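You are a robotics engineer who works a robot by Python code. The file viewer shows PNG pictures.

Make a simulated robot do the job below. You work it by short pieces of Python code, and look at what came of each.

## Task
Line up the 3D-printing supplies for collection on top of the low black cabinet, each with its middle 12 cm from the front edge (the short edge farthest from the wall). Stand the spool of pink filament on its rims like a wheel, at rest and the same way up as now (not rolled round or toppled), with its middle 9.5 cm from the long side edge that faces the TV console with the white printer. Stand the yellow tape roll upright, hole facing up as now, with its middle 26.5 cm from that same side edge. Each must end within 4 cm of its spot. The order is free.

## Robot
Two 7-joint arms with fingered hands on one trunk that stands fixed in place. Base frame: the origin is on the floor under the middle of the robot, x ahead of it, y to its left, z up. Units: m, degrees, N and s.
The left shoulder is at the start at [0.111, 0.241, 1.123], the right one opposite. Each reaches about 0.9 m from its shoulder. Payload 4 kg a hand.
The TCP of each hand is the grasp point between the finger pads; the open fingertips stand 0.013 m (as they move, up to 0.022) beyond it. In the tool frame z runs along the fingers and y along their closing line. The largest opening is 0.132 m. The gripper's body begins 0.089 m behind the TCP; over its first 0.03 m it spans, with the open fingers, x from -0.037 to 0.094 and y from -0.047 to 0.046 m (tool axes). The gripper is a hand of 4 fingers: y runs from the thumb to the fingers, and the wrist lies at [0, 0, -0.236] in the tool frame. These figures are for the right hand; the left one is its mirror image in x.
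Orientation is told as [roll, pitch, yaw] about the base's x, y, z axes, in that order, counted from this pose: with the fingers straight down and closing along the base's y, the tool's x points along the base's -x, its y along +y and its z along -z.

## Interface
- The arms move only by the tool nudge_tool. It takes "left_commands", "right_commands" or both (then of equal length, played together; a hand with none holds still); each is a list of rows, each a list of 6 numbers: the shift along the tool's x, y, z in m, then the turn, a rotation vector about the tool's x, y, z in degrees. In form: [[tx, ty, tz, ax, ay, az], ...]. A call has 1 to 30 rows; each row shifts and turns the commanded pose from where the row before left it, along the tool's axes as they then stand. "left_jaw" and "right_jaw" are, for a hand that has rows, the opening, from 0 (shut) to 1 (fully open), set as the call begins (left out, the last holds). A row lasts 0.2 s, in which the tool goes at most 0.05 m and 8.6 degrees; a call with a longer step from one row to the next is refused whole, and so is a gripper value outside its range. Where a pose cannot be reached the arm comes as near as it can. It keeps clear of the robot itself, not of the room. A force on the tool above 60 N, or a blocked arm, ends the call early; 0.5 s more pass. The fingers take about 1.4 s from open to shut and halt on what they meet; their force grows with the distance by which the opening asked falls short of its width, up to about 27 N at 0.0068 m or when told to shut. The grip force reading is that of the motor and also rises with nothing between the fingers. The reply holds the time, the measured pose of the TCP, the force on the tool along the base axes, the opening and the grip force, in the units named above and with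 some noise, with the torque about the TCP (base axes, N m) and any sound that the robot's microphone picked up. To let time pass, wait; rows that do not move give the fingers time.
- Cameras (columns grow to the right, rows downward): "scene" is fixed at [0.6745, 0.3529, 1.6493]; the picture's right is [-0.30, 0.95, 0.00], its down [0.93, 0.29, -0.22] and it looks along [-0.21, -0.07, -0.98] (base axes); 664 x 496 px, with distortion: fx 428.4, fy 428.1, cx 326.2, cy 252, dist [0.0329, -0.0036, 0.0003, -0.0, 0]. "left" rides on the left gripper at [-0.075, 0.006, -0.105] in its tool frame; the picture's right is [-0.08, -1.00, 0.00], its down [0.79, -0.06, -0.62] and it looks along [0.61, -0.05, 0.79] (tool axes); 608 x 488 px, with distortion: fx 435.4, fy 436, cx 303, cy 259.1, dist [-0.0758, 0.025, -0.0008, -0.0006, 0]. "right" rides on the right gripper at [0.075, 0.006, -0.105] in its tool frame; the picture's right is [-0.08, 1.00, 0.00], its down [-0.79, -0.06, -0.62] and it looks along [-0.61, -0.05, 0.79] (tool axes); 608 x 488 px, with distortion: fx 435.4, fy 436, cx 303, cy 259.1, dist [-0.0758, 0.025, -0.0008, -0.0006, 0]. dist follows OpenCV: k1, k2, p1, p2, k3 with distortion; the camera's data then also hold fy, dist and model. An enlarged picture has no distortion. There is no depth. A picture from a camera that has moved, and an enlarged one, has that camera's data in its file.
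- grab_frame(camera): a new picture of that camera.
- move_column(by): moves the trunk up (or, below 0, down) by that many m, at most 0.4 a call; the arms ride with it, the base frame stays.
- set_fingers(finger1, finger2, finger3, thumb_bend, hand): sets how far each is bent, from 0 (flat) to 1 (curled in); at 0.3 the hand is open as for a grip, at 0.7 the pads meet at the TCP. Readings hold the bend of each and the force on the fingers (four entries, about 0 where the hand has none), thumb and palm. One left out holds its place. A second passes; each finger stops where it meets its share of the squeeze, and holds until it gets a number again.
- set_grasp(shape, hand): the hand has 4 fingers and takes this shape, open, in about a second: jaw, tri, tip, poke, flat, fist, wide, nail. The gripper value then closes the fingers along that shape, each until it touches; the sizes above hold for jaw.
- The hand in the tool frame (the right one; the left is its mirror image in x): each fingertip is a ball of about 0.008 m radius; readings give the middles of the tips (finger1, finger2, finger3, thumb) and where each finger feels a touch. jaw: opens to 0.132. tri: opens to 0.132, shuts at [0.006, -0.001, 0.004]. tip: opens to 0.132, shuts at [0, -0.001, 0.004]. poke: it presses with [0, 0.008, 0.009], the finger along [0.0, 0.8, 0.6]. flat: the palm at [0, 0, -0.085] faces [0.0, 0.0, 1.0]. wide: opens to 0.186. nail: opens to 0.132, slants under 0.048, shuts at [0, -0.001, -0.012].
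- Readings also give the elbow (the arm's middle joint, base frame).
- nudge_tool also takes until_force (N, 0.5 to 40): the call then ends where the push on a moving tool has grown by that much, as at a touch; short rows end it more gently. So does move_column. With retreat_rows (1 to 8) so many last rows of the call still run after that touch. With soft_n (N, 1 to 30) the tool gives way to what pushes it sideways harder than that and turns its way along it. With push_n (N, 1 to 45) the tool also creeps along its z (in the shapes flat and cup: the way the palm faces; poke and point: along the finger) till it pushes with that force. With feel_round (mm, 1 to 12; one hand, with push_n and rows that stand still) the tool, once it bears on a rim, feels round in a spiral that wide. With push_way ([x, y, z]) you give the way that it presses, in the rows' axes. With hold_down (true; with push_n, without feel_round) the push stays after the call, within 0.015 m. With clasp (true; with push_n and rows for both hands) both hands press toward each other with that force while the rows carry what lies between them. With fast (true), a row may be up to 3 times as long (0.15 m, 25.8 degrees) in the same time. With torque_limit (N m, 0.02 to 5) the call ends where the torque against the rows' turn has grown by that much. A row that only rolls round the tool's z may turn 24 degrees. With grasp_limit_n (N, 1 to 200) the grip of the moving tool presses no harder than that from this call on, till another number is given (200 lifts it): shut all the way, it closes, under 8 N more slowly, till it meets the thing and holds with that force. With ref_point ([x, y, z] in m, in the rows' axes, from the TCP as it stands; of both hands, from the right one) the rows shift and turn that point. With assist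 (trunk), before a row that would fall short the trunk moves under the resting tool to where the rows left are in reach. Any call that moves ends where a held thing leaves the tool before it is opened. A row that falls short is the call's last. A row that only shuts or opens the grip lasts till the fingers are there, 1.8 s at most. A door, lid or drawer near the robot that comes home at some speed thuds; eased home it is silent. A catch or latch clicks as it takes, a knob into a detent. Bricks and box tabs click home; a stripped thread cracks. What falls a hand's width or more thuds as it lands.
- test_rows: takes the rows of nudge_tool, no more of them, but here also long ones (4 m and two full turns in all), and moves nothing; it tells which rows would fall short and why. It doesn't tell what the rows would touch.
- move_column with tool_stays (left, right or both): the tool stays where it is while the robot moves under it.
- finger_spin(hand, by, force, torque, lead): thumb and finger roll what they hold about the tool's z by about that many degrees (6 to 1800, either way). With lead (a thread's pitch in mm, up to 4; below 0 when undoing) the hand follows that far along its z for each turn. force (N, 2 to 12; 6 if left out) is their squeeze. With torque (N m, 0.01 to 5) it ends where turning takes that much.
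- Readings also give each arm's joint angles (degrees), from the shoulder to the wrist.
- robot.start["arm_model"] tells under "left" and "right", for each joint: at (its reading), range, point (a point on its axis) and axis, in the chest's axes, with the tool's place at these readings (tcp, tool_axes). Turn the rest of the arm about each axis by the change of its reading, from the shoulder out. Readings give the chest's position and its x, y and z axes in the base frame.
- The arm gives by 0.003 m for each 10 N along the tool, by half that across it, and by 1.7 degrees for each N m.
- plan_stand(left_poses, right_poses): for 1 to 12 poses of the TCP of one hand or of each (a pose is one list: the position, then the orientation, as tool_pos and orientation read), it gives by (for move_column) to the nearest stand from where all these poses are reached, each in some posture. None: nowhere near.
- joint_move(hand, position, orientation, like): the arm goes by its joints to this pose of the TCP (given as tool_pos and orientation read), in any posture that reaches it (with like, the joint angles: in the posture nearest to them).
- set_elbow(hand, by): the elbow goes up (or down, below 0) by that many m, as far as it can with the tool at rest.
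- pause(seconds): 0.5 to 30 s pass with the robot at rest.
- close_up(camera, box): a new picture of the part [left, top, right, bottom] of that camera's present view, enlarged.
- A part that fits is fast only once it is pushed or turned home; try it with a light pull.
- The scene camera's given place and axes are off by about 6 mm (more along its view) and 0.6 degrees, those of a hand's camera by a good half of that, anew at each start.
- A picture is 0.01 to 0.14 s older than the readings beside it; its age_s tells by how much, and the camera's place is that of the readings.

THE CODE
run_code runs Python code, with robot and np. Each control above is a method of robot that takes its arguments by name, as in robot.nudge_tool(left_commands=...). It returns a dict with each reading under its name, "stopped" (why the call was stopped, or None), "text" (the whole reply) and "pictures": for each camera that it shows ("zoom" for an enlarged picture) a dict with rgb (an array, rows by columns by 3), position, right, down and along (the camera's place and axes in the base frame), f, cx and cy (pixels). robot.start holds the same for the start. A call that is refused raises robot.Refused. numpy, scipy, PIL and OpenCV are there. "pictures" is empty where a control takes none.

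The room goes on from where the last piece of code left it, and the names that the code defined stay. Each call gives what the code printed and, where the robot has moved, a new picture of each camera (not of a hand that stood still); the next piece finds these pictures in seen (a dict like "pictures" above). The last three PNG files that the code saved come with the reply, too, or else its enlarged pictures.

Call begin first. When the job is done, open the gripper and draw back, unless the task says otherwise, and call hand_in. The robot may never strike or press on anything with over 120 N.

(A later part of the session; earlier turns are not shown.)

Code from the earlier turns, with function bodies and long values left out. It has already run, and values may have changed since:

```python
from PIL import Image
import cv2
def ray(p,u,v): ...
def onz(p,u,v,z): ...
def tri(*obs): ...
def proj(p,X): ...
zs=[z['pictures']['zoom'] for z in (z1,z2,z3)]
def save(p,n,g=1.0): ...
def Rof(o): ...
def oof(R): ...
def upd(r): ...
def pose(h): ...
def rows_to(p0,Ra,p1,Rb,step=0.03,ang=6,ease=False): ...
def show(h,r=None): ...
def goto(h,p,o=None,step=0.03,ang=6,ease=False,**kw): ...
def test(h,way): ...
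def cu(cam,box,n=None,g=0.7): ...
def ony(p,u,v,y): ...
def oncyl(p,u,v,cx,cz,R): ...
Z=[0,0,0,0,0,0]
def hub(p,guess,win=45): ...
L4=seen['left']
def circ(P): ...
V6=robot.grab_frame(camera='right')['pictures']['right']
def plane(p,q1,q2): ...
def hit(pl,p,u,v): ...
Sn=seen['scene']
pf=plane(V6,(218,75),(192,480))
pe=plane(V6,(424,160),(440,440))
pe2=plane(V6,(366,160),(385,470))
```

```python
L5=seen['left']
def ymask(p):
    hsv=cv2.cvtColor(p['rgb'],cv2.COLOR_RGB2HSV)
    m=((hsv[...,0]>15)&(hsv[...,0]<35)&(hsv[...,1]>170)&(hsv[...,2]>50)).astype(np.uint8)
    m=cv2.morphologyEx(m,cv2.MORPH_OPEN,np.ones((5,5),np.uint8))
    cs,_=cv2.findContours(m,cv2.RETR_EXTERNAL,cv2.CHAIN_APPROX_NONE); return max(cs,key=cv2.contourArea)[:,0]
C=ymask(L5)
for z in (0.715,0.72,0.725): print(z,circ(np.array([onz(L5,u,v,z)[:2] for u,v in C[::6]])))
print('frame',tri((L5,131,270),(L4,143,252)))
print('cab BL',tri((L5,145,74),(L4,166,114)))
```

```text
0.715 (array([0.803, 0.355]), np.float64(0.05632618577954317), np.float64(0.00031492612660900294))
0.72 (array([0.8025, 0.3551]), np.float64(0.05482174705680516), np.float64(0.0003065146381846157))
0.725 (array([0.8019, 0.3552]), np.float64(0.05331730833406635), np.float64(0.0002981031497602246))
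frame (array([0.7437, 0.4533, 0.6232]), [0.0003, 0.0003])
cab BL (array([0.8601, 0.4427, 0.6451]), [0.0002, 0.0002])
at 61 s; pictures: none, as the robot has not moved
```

```python
r=goto('left',[0.797,0.3555,0.745],[0,-33,0],step=0.012,until_force=4)
if not r['stopped']:
    r=goto('left',[0.801,0.3555,0.696],[0,-33,0],step=0.008,until_force=3)
cu('right',[60,0,300,220],'a.png',.8)
```

```text
t 63.0 stopped None {'tool_pos': [0.7951, 0.3552, 0.7455], 'orientation': [0.2, -32.9, 0.2], 'ft_force': [-0.9, 0.1, -0.1], 'torque': [0.01, 0.03, 0.01], 'grip_width': 0.1314, 'grip_force': 0.1, 'finger forces': [0.0, 0.0, 0.0, 0.1, 0.0, 0.1], 'joint angles': [116.9, 14.2, 2.6, 63.1, 15.1, -7.8, 61.0], 'elbow': [0.4378, 0.324, 1.1669]}
   ["left joints allow a turn about the tool's z of: [300.0, -150.0]", 'trunk travel left (down, up): [-0.137, 0.214]']
t 65.4 stopped None {'tool_pos': [0.8012, 0.355, 0.6963], 'orientation': [0.2, -32.9, -0.3], 'ft_force': [0.4, -0.7, 0.3], 'torque': [0.01, -0.01, 0.0], 'grip_width': 0.1314, 'grip_force': 0.1, 'finger forces': [0.0, 0.1, 0.1, 0.0, 0.0, 0.0], 'joint angles': [107.9, 14.3, 5.1, 53.5, 15.2, -8.9, 59.8], 'elbow': [0.4476, 0.3227, 1.1157]}
   ["left joints allow a turn about the tool's z of: [290.0, -150.0]", 'trunk travel left (down, up): [-0.137, 0.214]']
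at 65 s; pictures: scene, left, a.png
```

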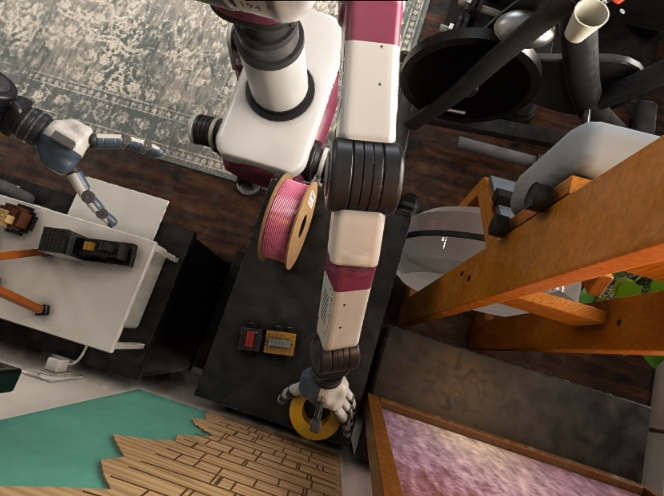

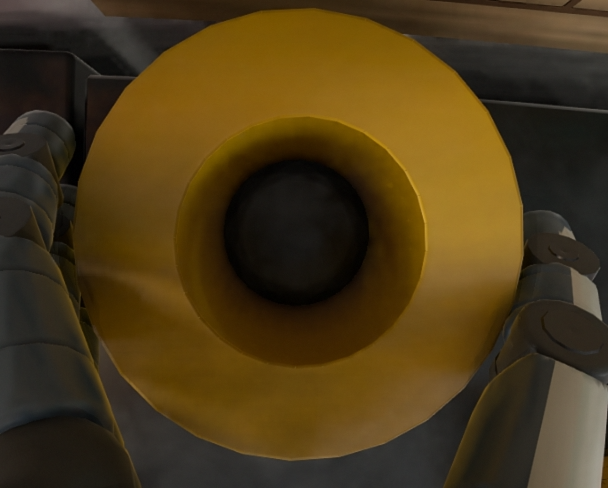

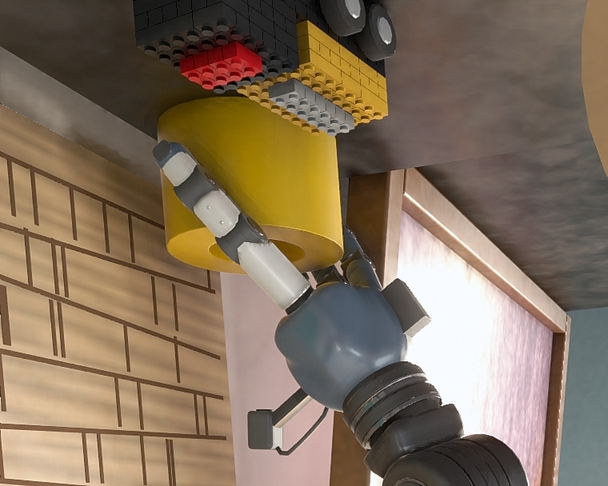

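```python
r=upd(robot.nudge_tool(left_commands=[Z]*6,left_jaw=0.0,grasp_limit_n=4)); show('left'); print(r['left_touch'],r['left_fingertips'])
r=upd(robot.nudge_tool(left_commands=[Z]*5,left_jaw=0.0,grasp_limit_n=14)); show('left'); print(r['left_touch'],r['left_fingertips'])
cu('right',[60,0,300,220],'a.png',.8)
```

```text
t 68.0 stopped None {'tool_pos': [0.8012, 0.3555, 0.6959], 'orientation': [0.4, -32.9, -0.4], 'ft_force': [-1.1, 0.9, 0.2], 'torque': [0.05, -0.01, -0.03], 'grip_width': 0.1036, 'grip_force': 3.8, 'finger forces': [1.8, 0.4, 1.7, 0.1, 3.6, 0.0], 'joint angles': [107.8, 14.2, 5.0, 53.4, 15.2, -8.9, 59.9], 'elbow': [0.4476, 0.3227, 1.1157]}
   ["left joints allow a turn about the tool's z of: [290.0, -150.0]", 'trunk travel left (down, up): [-0.137, 0.214]']
[[-0.0205, 0.0506, 0.0032], [0.001, 0.055, 0.0035], [0.0217, 0.0519, 0.006], [0.0012, -0.0539, -0.0026]] [[-0.0228, 0.0566, 0.0052], [0.0004, 0.0625, 0.0068], [0.0229, 0.0589, 0.0044], [0.0004, -0.0617, 0.004]]
t 69.1 stopped None {'tool_pos': [0.8012, 0.3553, 0.6959], 'orientation': [0.5, -32.7, -0.4], 'ft_force': [0.1, -0.2, -0.2], 'torque': [0.06, 0.01, 0.03], 'grip_width': 0.1023, 'grip_force': 14.0, 'finger forces': [4.8, 3.7, 5.1, 0.0, 14.1, 0.0], 'joint angles': [107.8, 14.1, 4.9, 53.5, 15.2, -8.9, 59.9], 'elbow': [0.445, 0.3217, 1.1153]}
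   ["left joints allow a turn about the tool's z of: [290.0, -150.0]", 'trunk travel left (down, up): [-0.137, 0.214]']
[[-0.0209, 0.0515, 0.0035], [0.0006, 0.0551, 0.0039], [0.0226, 0.0523, 0.0064], [0.001, -0.054, -0.0018]] [[-0.0234, 0.0565, 0.0055], [0.0003, 0.0614, 0.0062], [0.0229, 0.0589, 0.0044], [0.0004, -0.061, 0.0042]]
at 69 s; pictures: scene, left, a.png
```

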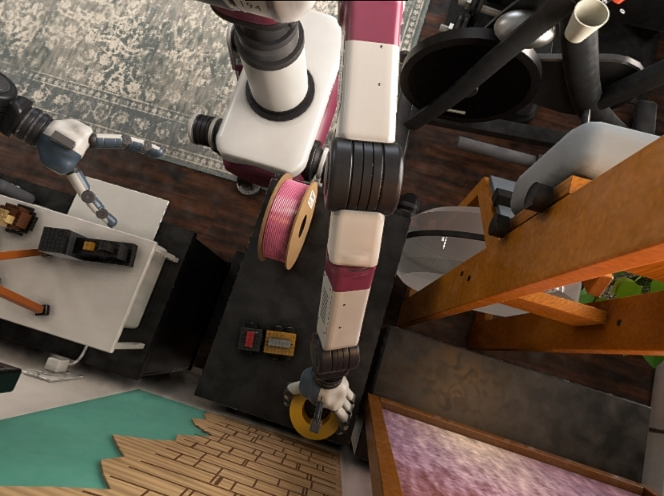

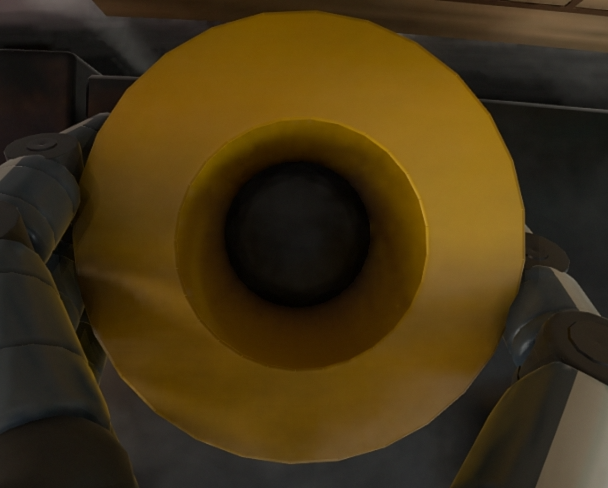

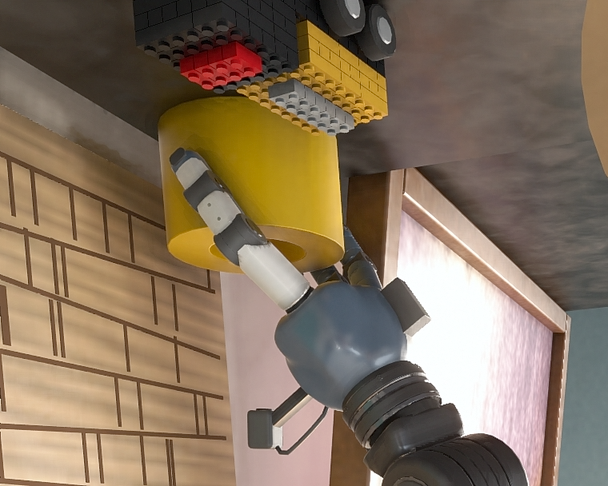

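```python
r=upd(robot.nudge_tool(left_commands=[Z]*3,left_jaw=0.0,grasp_limit_n=20))
r=goto('left',[0.799,0.3553,0.716],[0.3,-32.8,-0.3],step=0.004)
r=upd(robot.pause(seconds=0.6)); print(r['left_mean force'])
if r['left_grip_width']>0.095:
    r=goto('left',[0.76,0.353,0.765],[0.3,-32.8,-0.3],step=0.012,ease=True)
cu('right',[60,0,300,220],'a.png',.8)
```

```text
t 71.4 stopped None {'tool_pos': [0.7996, 0.3552, 0.7157], 'orientation': [0.2, -32.8, -0.3], 'ft_force': [-0.3, -0.2, -2.0], 'torque': [0.0, -0.01, 0.0], 'grip_width': 0.1012, 'grip_force': 19.3, 'finger forces': [6.1, 5.8, 7.4, 0.0, 19.3, 0.1], 'joint angles': [111.7, 14.6, 4.4, 57.8, 15.1, -8.2, 59.7], 'elbow': [0.444, 0.3253, 1.1377]}
   ["left joints allow a turn about the tool's z of: [300.0, -150.0]", 'trunk travel left (down, up): [-0.137, 0.214]']
[-0.06, 0.04, -1.92]
t 74.4 stopped None {'tool_pos': [0.7596, 0.3542, 0.7657], 'orientation': [0.2, -32.8, -0.3], 'ft_force': [0.2, 0.5, -1.5], 'torque': [-0.01, 0.0, 0.02], 'grip_width': 0.1012, 'grip_force': 20.2, 'finger forces': [6.2, 5.7, 7.3, 0.0, 19.3, 0.0], 'joint angles': [124.6, 17.3, 3.3, 77.0, 14.3, -1.4, 57.9], 'elbow': [0.4275, 0.3401, 1.2125]}
   ["left joints allow a turn about the tool's z of: [320.0, -260.0]", 'trunk travel left (down, up): [-0.137, 0.214]']
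at 74 s; pictures: scene, left, a.png
```

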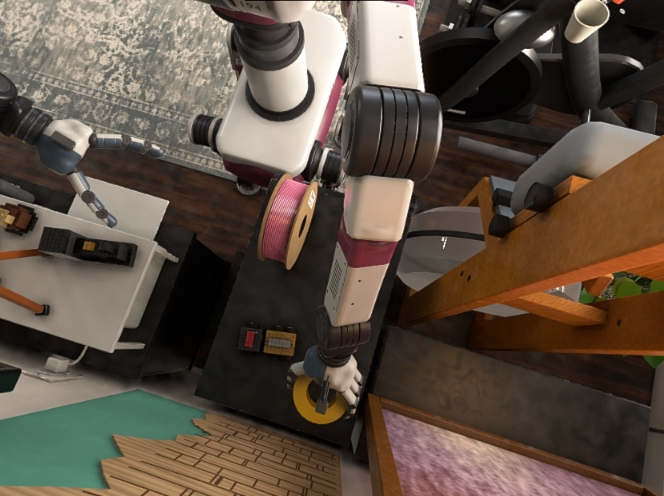

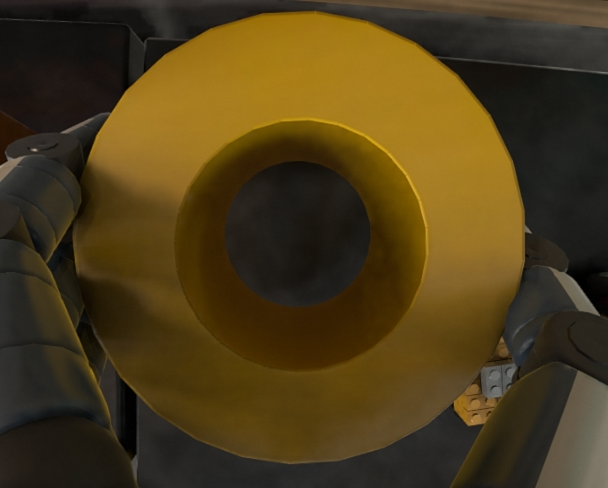

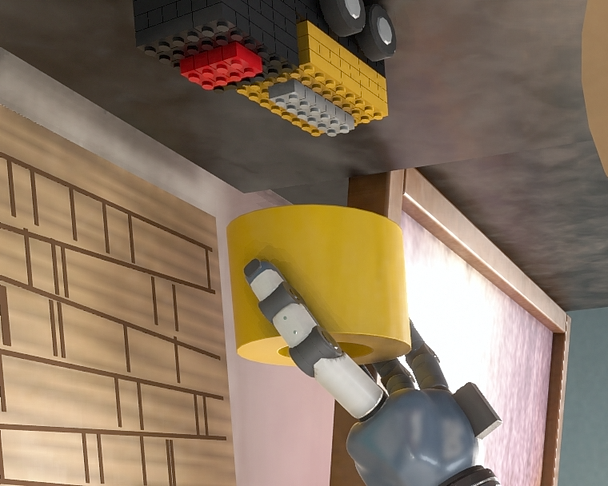

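```python
O=[0.3,-32.8,-0.3]
for x,z in [(0.71,0.765),(0.66,0.765),(0.62,0.755),(0.58,0.74)]:
    r=goto('left',[x,0.35,z],O,step=0.015)
    if r['stopped'] or r['left_elbow'][1]>0.42: break
```

```text
t 75.7 stopped None {'tool_pos': [0.7108, 0.3501, 0.7639], 'orientation': [0.2, -32.8, -0.3], 'ft_force': [-0.5, 0.4, -1.8], 'torque': [-0.03, -0.02, -0.01], 'grip_width': 0.1012, 'grip_force': 20.3, 'finger forces': [6.2, 5.7, 7.2, 0.0, 19.3, 0.0], 'joint angles': [129.5, 21.1, 4.2, 90.6, 12.5, 7.6, 55.9], 'elbow': [0.4136, 0.3624, 1.2329]}
   ["left joints allow a turn about the tool's z of: [240.0, -200.0]", 'trunk travel left (down, up): [-0.137, 0.214]']
t 77.0 stopped None {'tool_pos': [0.659, 0.3491, 0.7663], 'orientation': [0.3, -33.1, -0.3], 'ft_force': [0.1, 0.0, -1.3], 'torque': [0.02, -0.04, -0.01], 'grip_width': 0.1012, 'grip_force': 19.7, 'finger forces': [6.3, 5.6, 7.3, 0.0, 19.2, 0.1], 'joint angles': [133.6, 25.5, 4.1, 102.7, 10.1, 15.9, 54.3], 'elbow': [0.3929, 0.3877, 1.2491]}
   ["left joints allow a turn about the tool's z of: [190.0, -200.0]", 'trunk travel left (down, up): [-0.137, 0.214]']
t 78.2 stopped None {'tool_pos': [0.6203, 0.3513, 0.7532], 'orientation': [0.1, -32.9, -0.3], 'ft_force': [-0.5, -0.2, -2.4], 'torque': [-0.01, 0.0, 0.01], 'grip_width': 0.1012, 'grip_force': 19.9, 'finger forces': [6.2, 5.6, 7.2, 0.1, 19.2, 0.0], 'joint angles': [133.2, 28.5, 3.6, 109.2, 5.4, 22.3, 56.1], 'elbow': [0.3862, 0.4033, 1.2469]}
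   ["left joints allow a turn about the tool's z of: [170.0, -190.0]", 'trunk travel left (down, up): [-0.137, 0.214]']
t 79.1 stopped None {'tool_pos': [0.5804, 0.3497, 0.7408], 'orientation': [0.3, -33.1, -0.4], 'ft_force': [0.1, 0.0, -2.0], 'torque': [0.02, -0.01, 0.02], 'grip_width': 0.1012, 'grip_force': 20.4, 'finger forces': [6.3, 5.5, 7.3, 0.0, 19.2, 0.0], 'joint angles': [132.6, 32.1, 3.2, 115.7, 2.5, 29.1, 55.3], 'elbow': [0.3778, 0.4237, 1.2409]}
   ["left joints allow a turn about the tool's z of: [160.0, -190.0]", 'trunk travel left (down, up): [-0.137, 0.214]']
at 79 s; pictures: scene, left
```

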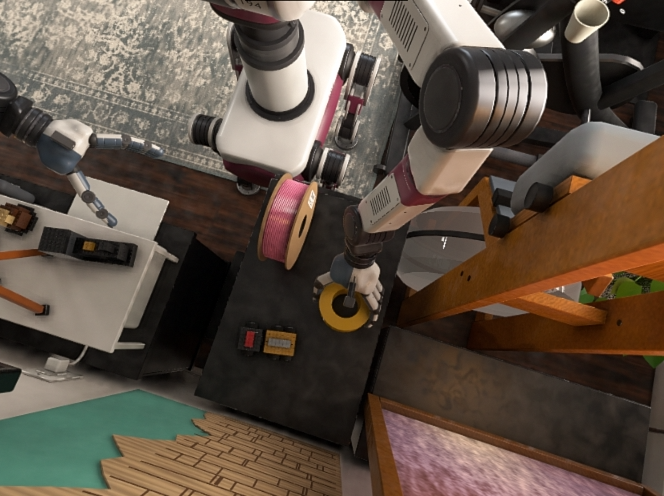

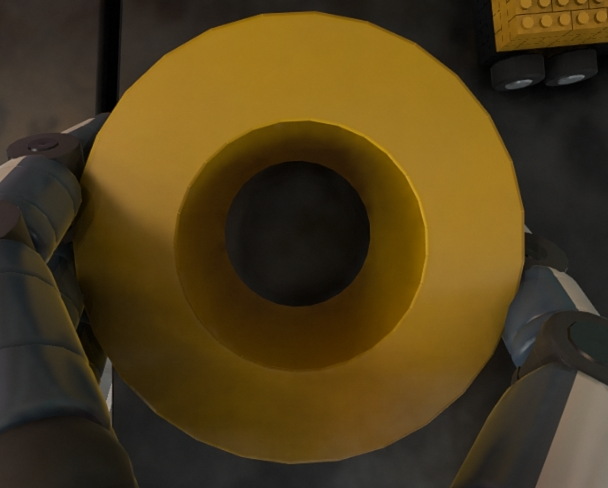

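```python
r=upd(robot.move_column(by=0.07,tool_stays='left')); show('left'); print(r['chest position'])
if r['left_elbow'][1]<0.44 and not r['stopped']:
    r=upd(robot.move_column(by=0.08,tool_stays='left')); show('left'); print(r['chest position']); show('right')
```

```text
t 81.0 stopped None {'tool_pos': [0.581, 0.3497, 0.7397], 'orientation': [0.6, -32.5, -0.4], 'ft_force': [-0.5, -0.5, -2.3], 'torque': [0.02, 0.01, 0.02], 'grip_width': 0.1012, 'grip_force': 20.1, 'finger forces': [6.3, 5.5, 7.3, 0.1, 19.2, 0.1], 'joint angles': [109.5, 29.8, 9.7, 100.2, 1.9, 26.0, 56.8], 'elbow': [0.3679, 0.4086, 1.2397]}
   ['trunk travel left (down, up): [-0.207, 0.144]']
[0.0524, -0.0002, 1.1939]
t 82.9 stopped None {'tool_pos': [0.5807, 0.3495, 0.7401], 'orientation': [0.6, -32.5, -0.4], 'ft_force': [0.2, 0.1, -1.7], 'torque': [0.0, -0.01, -0.01], 'grip_width': 0.1012, 'grip_force': 20.1, 'finger forces': [6.4, 5.4, 7.4, 0.0, 19.2, 0.0], 'joint angles': [89.4, 27.6, 16.0, 83.4, -1.7, 23.0, 59.6], 'elbow': [0.3584, 0.3962, 1.2387]}
   ['trunk travel left (down, up): [-0.287, 0.064]']
[0.0317, -0.0006, 1.2746]
t 82.9 stopped None {'tool_pos': [0.5001, -0.0789, 1.0684], 'orientation': [0.1, -54.6, 79.8], 'ft_force': [0.2, 0.0, -1.4], 'torque': [0.03, -0.01, 0.01], 'grip_width': 0.1318, 'grip_force': 0.1, 'finger forces': [0.0, 0.0, 0.0, 0.0, 0.0, 0.0], 'joint angles': [103.1, 53.5, 61.8, 111.7, -41.8, -26.3, -148.7], 'elbow': [0.2764, -0.4996, 1.3117]}
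   ['trunk travel left (down, up): [-0.287, 0.064]']
at 83 s; pictures: scene, right
```

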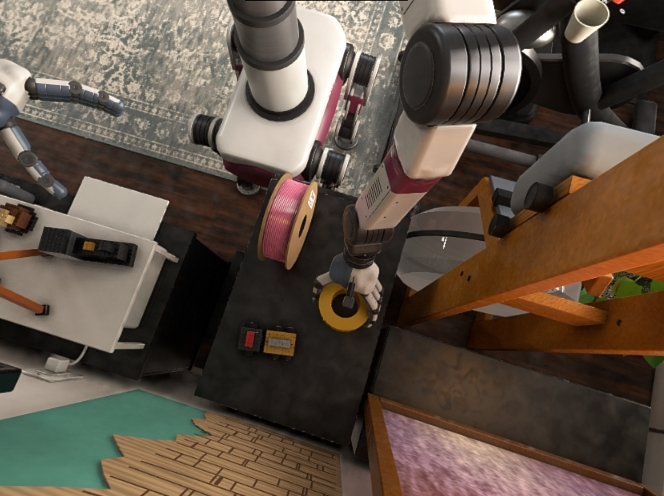

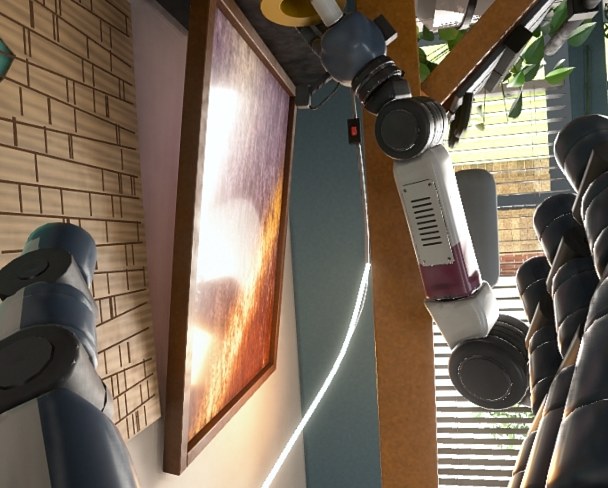

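```python
r=upd(robot.set_elbow(hand='left',by=0.015)); show('left')
for x,z in [(0.53,0.73),(0.48,0.725),(0.440,0.72)]:
    r=goto('left',[x,0.348,z],O,step=0.012)
    if r['stopped'] or r['left_elbow'][1]>0.44: break
```

```text
t 83.5 stopped None {'tool_pos': [0.5801, 0.3497, 0.7395], 'orientation': [0.6, -32.5, -0.5], 'ft_force': [0.2, 0.3, -1.8], 'torque': [0.0, 0.01, 0.03], 'grip_width': 0.1012, 'grip_force': 20.3, 'finger forces': [6.3, 5.5, 7.4, 0.0, 19.2, 0.0], 'joint angles': [89.5, 26.5, 14.6, 83.2, -3.5, 23.0, 62.8], 'elbow': [0.3634, 0.3875, 1.2443]}
   ['trunk travel left (down, up): [-0.287, 0.064]']
t 85.0 stopped None {'tool_pos': [0.5316, 0.3465, 0.7311], 'orientation': [-0.1, -32.8, -0.1], 'ft_force': [-1.4, -0.2, -2.2], 'torque': [0.01, -0.02, 0.0], 'grip_width': 0.1012, 'grip_force': 19.4, 'finger forces': [6.4, 5.5, 7.2, 0.0, 19.1, 0.0], 'joint angles': [88.9, 29.7, 14.3, 91.6, -7.4, 31.3, 63.8], 'elbow': [0.3523, 0.4059, 1.2391]}
   ["left joints allow a turn about the tool's z of: [150.0, -220.0]", 'trunk travel left (down, up): [-0.287, 0.064]']
t 86.4 stopped None {'tool_pos': [0.4789, 0.3481, 0.7238], 'orientation': [0.4, -33.4, -0.1], 'ft_force': [-0.2, -0.4, -1.9], 'torque': [0.03, 0.0, 0.01], 'grip_width': 0.1012, 'grip_force': 19.7, 'finger forces': [6.4, 5.4, 7.3, 0.1, 19.2, 0.0], 'joint angles': [87.3, 33.2, 13.9, 99.3, -10.8, 40.0, 63.0], 'elbow': [0.343, 0.4226, 1.2285]}
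   ["left joints allow a turn about the tool's z of: [140.0, -220.0]", 'trunk travel left (down, up): [-0.287, 0.064]']
t 87.7 stopped None {'tool_pos': [0.4413, 0.3488, 0.7206], 'orientation': [0.6, -32.6, -0.3], 'ft_force': [-0.1, 1.3, -2.1], 'torque': [-0.02, 0.0, 0.02], 'grip_width': 0.1012, 'grip_force': 20.1, 'finger forces': [6.5, 5.6, 7.5, 0.1, 19.0, 0.0], 'joint angles': [86.2, 35.0, 13.0, 104.1, -12.3, 44.9, 62.3], 'elbow': [0.3352, 0.4329, 1.224]}
   ["left joints allow a turn about the tool's z of: [140.0, -210.0]", 'trunk travel left (down, up): [-0.287, 0.064]']
at 88 s; pictures: scene, left
```

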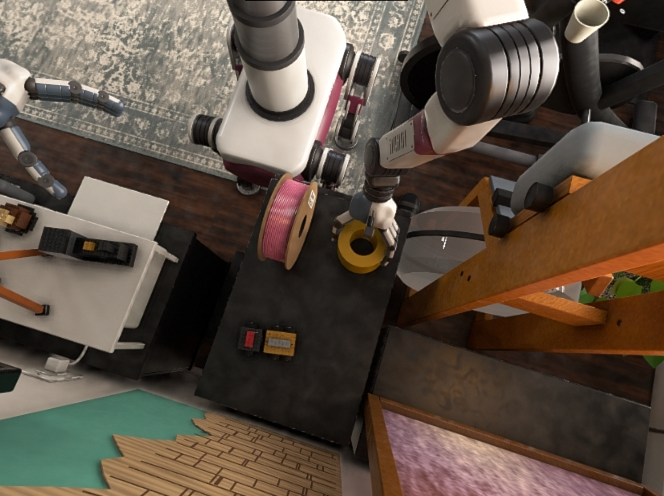

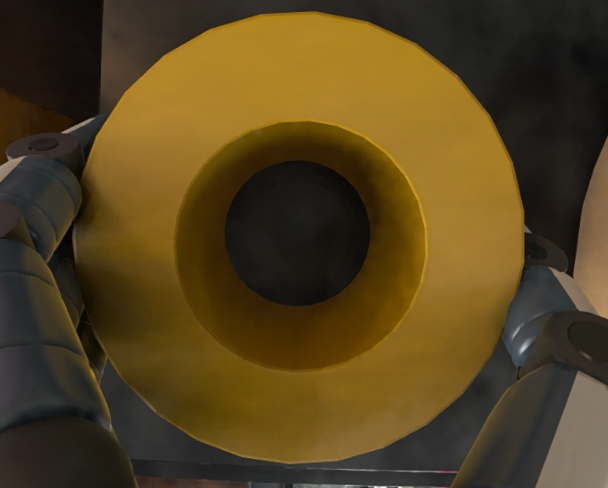

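```python
r=goto('left',[0.439,0.348,0.703],O,step=0.005)
r=goto('left',[0.439,0.348,0.690],O,step=0.001,until_force=2.5)
r=upd(robot.pause(seconds=0.6)); print(r['left_mean force'],r['left_tool_pos'])
```

```text
t 88.9 stopped None {'tool_pos': [0.4384, 0.3496, 0.7032], 'orientation': [0.6, -32.7, -0.3], 'ft_force': [-0.3, 0.1, -2.4], 'torque': [0.01, 0.0, -0.01], 'grip_width': 0.1012, 'grip_force': 20.3, 'finger forces': [6.4, 5.5, 7.2, 0.1, 19.1, 0.0], 'joint angles': [82.9, 34.6, 14.3, 101.4, -13.2, 45.1, 63.2], 'elbow': [0.3329, 0.4292, 1.2091]}
   ["left joints allow a turn about the tool's z of: [150.0, -210.0]", 'trunk travel left (down, up): [-0.287, 0.064]']
t 91.5 stopped stopped in row 10 (left hand): the force on the tool changed by as much as was asked; the commanded pose now lies on the row's line, as far along as the tool got {'tool_pos': [0.438, 0.3469, 0.6962], 'orientation': [0.2, -32.6, -0.5], 'ft_force': [0.5, -0.1, -1.2], 'torque': [0.03, 0.04, 0.02], 'grip_width': 0.1012, 'grip_force': 19.5, 'finger forces': [6.9, 5.4, 7.5, 0.0, 19.5, 0.0], 'joint angles': [81.5, 34.4, 14.9, 99.8, -14.1, 44.6, 63.7], 'elbow': [0.3288, 0.4288, 1.2001]}
   ["left joints allow a turn about the tool's z of: [150.0, -210.0]", 'trunk travel left (down, up): [-0.287, 0.064]', "stopped in row 10 (left hand): the force on the tool changed by as much as was asked; the commanded pose now lies on the row's line, as far along as the tool got"]
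[0.08, 0.11, -0.59] [0.438, 0.3469, 0.6962]
at 92 s; pictures: scene, left
```

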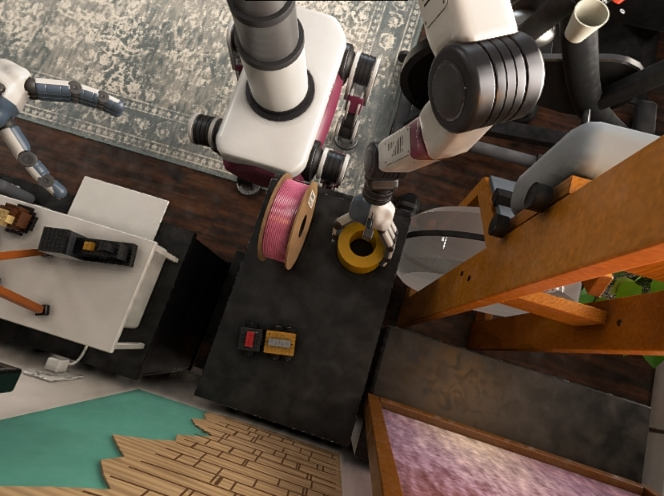

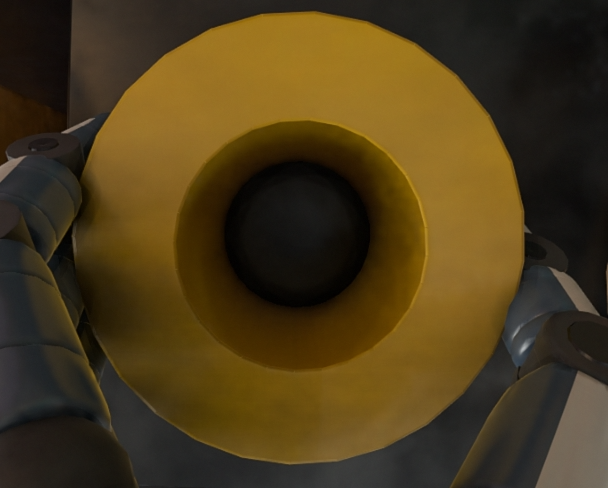

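```python
r=upd(robot.nudge_tool(left_commands=[Z]*4,grasp_limit_n=4))
r=upd(robot.nudge_tool(left_commands=[Z]*6,left_jaw=1.0)); show('left')
if r['left_grip_width']>0.128:
    r=goto('left',[0.440,0.347,0.755],O,step=0.01,until_force=5)
    if r['left_elbow'][1]<0.455 and not r['stopped']:
        r=goto('left',[0.48,0.345,0.80],[0,-20,0],step=0.012,ang=3)
        r=goto('left',[0.53,0.33,0.90],[0,-10,0],step=0.015,ang=3)
```

```text
t 95.8 stopped None {'tool_pos': [0.4378, 0.3468, 0.6966], 'orientation': [0.3, -32.8, -0.4], 'ft_force': [0.3, 0.4, -0.3], 'torque': [-0.03, 0.01, -0.02], 'grip_width': 0.1321, 'grip_force': 0.1, 'finger forces': [0.1, 0.0, 0.0, 0.0, 0.2, 0.1], 'joint angles': [81.5, 34.5, 14.9, 99.9, -14.1, 44.6, 63.7], 'elbow': [0.3309, 0.4269, 1.2032]}
   ["left joints allow a turn about the tool's z of: [150.0, -210.0]", 'trunk travel left (down, up): [-0.287, 0.064]']
t 98.5 stopped None {'tool_pos': [0.4405, 0.3482, 0.7538], 'orientation': [0.3, -32.8, -0.4], 'ft_force': [0.2, -1.0, -0.2], 'torque': [0.0, 0.0, 0.01], 'grip_width': 0.1321, 'grip_force': 0.1, 'finger forces': [0.1, 0.0, 0.0, 0.0, 0.1, 0.0], 'joint angles': [92.4, 36.8, 10.8, 110.1, -11.4, 45.1, 60.2], 'elbow': [0.3304, 0.4412, 1.2564]}
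   ["left joints allow a turn about the tool's z of: [140.0, -210.0]", 'trunk travel left (down, up): [-0.287, 0.064]']
t 100.2 stopped None {'tool_pos': [0.4798, 0.3459, 0.8007], 'orientation': [-0.1, -20.0, -0.4], 'ft_force': [0.6, -0.2, 0.2], 'torque': [0.0, -0.01, 0.0], 'grip_width': 0.1321, 'grip_force': 0.1, 'finger forces': [0.0, 0.0, 0.1, 0.1, 0.0, 0.0], 'joint angles': [107.0, 26.3, 3.5, 107.0, 5.1, 20.0, 58.4], 'elbow': [0.3546, 0.3903, 1.3339]}
   ["left joints allow a turn about the tool's z of: [170.0, -190.0]", 'trunk travel left (down, up): [-0.287, 0.064]']
t 102.4 stopped None {'tool_pos': [0.5278, 0.3299, 0.9015], 'orientation': [0.1, -10.2, 0.2], 'ft_force': [-0.5, 0.8, -0.6], 'torque': [0.02, 0.0, 0.0], 'grip_width': 0.1321, 'grip_force': 0.1, 'finger forces': [0.0, 0.0, 0.0, 0.0, 0.1, 0.1], 'joint angles': [121.3, 9.3, -6.4, 101.3, 16.2, -9.5, 63.3], 'elbow': [0.3583, 0.3005, 1.4237]}
   ["left joints allow a turn about the tool's z of: [310.0, -150.0]", 'trunk travel left (down, up): [-0.287, 0.064]']
at 102 s; pictures: scene, left
```

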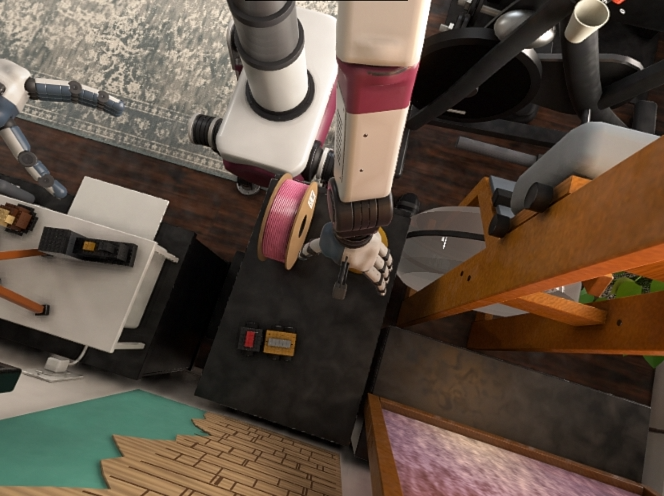

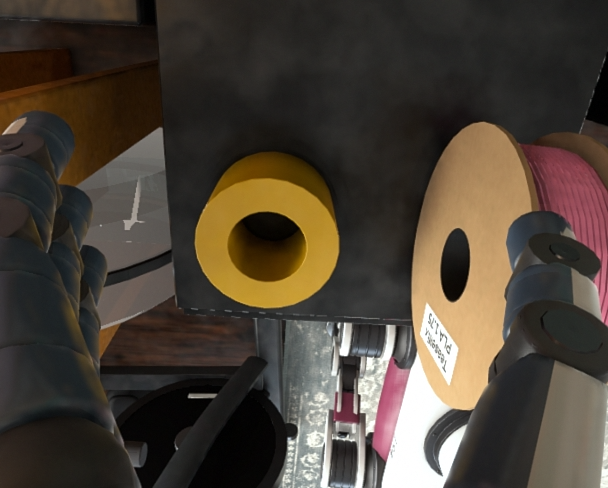

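```python
L6=seen['left']
print('tape',onz(L6,267,246,.721),'FL',onz(L6,176,306,.645),'front',onz(L6,400,319,.645),'side',onz(L6,584,110,.645),'hub',ony(L6,455,265,0.211))
test('left',[([0.52,0.29,1.03],[0,-10,0])])
goto('left',[0.52,0.29,1.03],[0,-10,0],step=0.02)
upd(robot.pause(seconds=3))
L7=robot.grab_frame(camera='left')['pictures']['left']
F=cu('left',[170,90,540,350],'a.png',.65)
F2=cu('scene',[180,160,440,460],'b.png',.8)
```

```text
tape [0.4369 0.3471 0.721 ] FL [0.3235 0.4408 0.645 ] front [0.3239 0.2071 0.645 ] side [0.548  0.0875 0.645 ] hub [0.4444 0.211  0.7466]
2 every row is in reach
left fingertips at the last pose, as now bent (base frame): [[0.546, 0.364, 1.027], [0.523, 0.364, 1.024], [0.501, 0.364, 1.02], [0.523, 0.214, 1.026]]
t 104.3 stopped None {'tool_pos': [0.5212, 0.2907, 1.0281], 'orientation': [-0.2, -9.8, 0.2], 'ft_force': [0.5, 0.0, 0.2], 'torque': [0.02, 0.04, 0.01], 'grip_width': 0.1321, 'grip_force': 0.0, 'finger forces': [0.1, 0.0, 0.0, 0.0, 0.0, 0.0], 'joint angles': [140.0, -0.3, -8.5, 109.3, 18.6, -21.8, 67.6], 'elbow': [0.2986, 0.2469, 1.516]}
   ["left joints allow a turn about the tool's z of: [310.0, -100.0]", 'trunk travel left (down, up): [-0.287, 0.064]']
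at 107 s; pictures: scene, left, a.png, b.png
```

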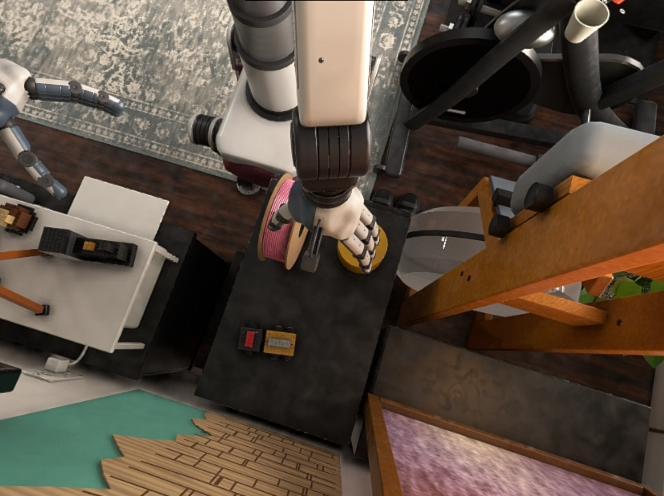

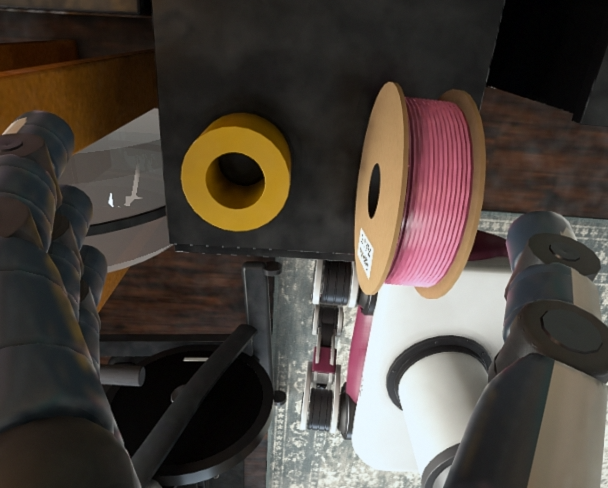

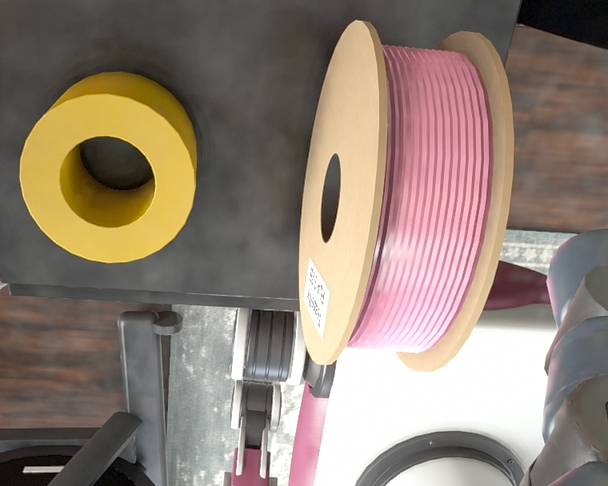

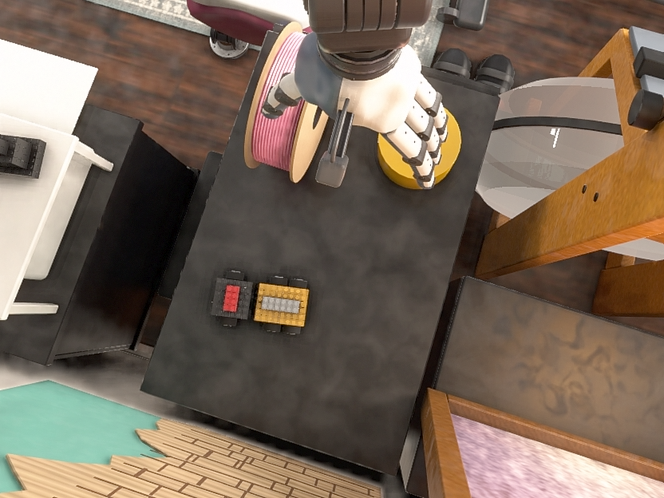

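```python
fr=(onz(F,0,283,.645)[0]+onz(F,295,298,.645)[0])/2; sd=onz(F,517,20,.645)[1]
tp=onz(F,108,180,.721)
hb,e=tri((F,331,198),(L6,455,265))
print('front',fr,'side',sd,'tape',tp,'hub',hb,e)
hb=ony(F,331,198,0.211)
print('tape from front/side',tp[0]-fr,tp[1]-sd,'spool',hb[0]-fr,hb[1]-0.031-sd, hb)
lab=ony(F,317,298,0.211); print('label now',np.degrees(np.arctan2(lab[2]-hb[2],lab[0]-hb[0])))
l0=oncyl(zs[1],433,168,0.503,0.746,0.068); print('label start (rough)',np.degrees(np.arctan2(l0[2]-0.746,l0[0]-0.503)))
```

```text
front 0.3225541980966746 side 0.08339011069756788 tape [0.4369 0.3455 0.721 ] hub [0.4429 0.2093 0.7433] [0.0002, 0.0002]
tape from front/side 0.1143860955252769 0.2620954711615444 spool 0.12322856397227977 0.09660988930243211 [0.4458 0.211  0.7515]
label now 173.65910318887865
label start (rough) 130.88851325241365
at 107 s; pictures: none, as the robot has not moved
```

```python
cor=np.array([ony(F,u,v,0.211)-hb for u,v in [(309,258),(329,290),(323,338),(305,303)]])
print(cor)
# start pose of the +y flange in the scene camera's own coordinates
e1=onz(zs[1],458,91,.746); e2=onz(zs[1],329,460,.746); c0=(e1+e2)/2; ax=(e2-e1)/np.linalg.norm(e2-e1)
P=np.array([c0+ax*q[0]+np.array([0,0,q[2]]) for q in cor]); uv=proj(zs[1],P); print(uv)
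im=zs[1]['rgb'].copy()
im=cv2.resize(im[100:240,380:500],None,fx=4,fy=4,interpolation=cv2.INTER_CUBIC)
for u,v in uv: cv2.circle(im,(int((u-380)*4),int((v-100)*4)),4,(0,255,0),1)
Image.fromarray(im).save('a.png')
```

```text
[[-0.056   0.     -0.0382]
 [-0.0432  0.      0.035 ]
 [-0.0718  0.      0.0408]
 [-0.0849  0.     -0.0278]]
[[424.5122 188.1541]
 [426.6613 179.0209]
 [445.813  123.9837]
 [443.0651 134.6756]]
at 107 s; pictures: a.png
```

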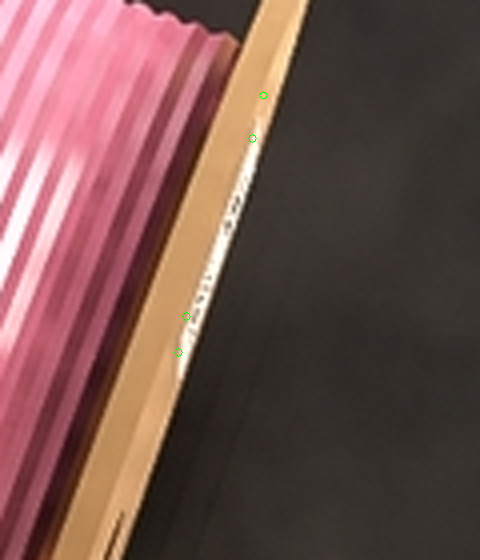

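Request:
hand_in()

```text
Handed in.
```

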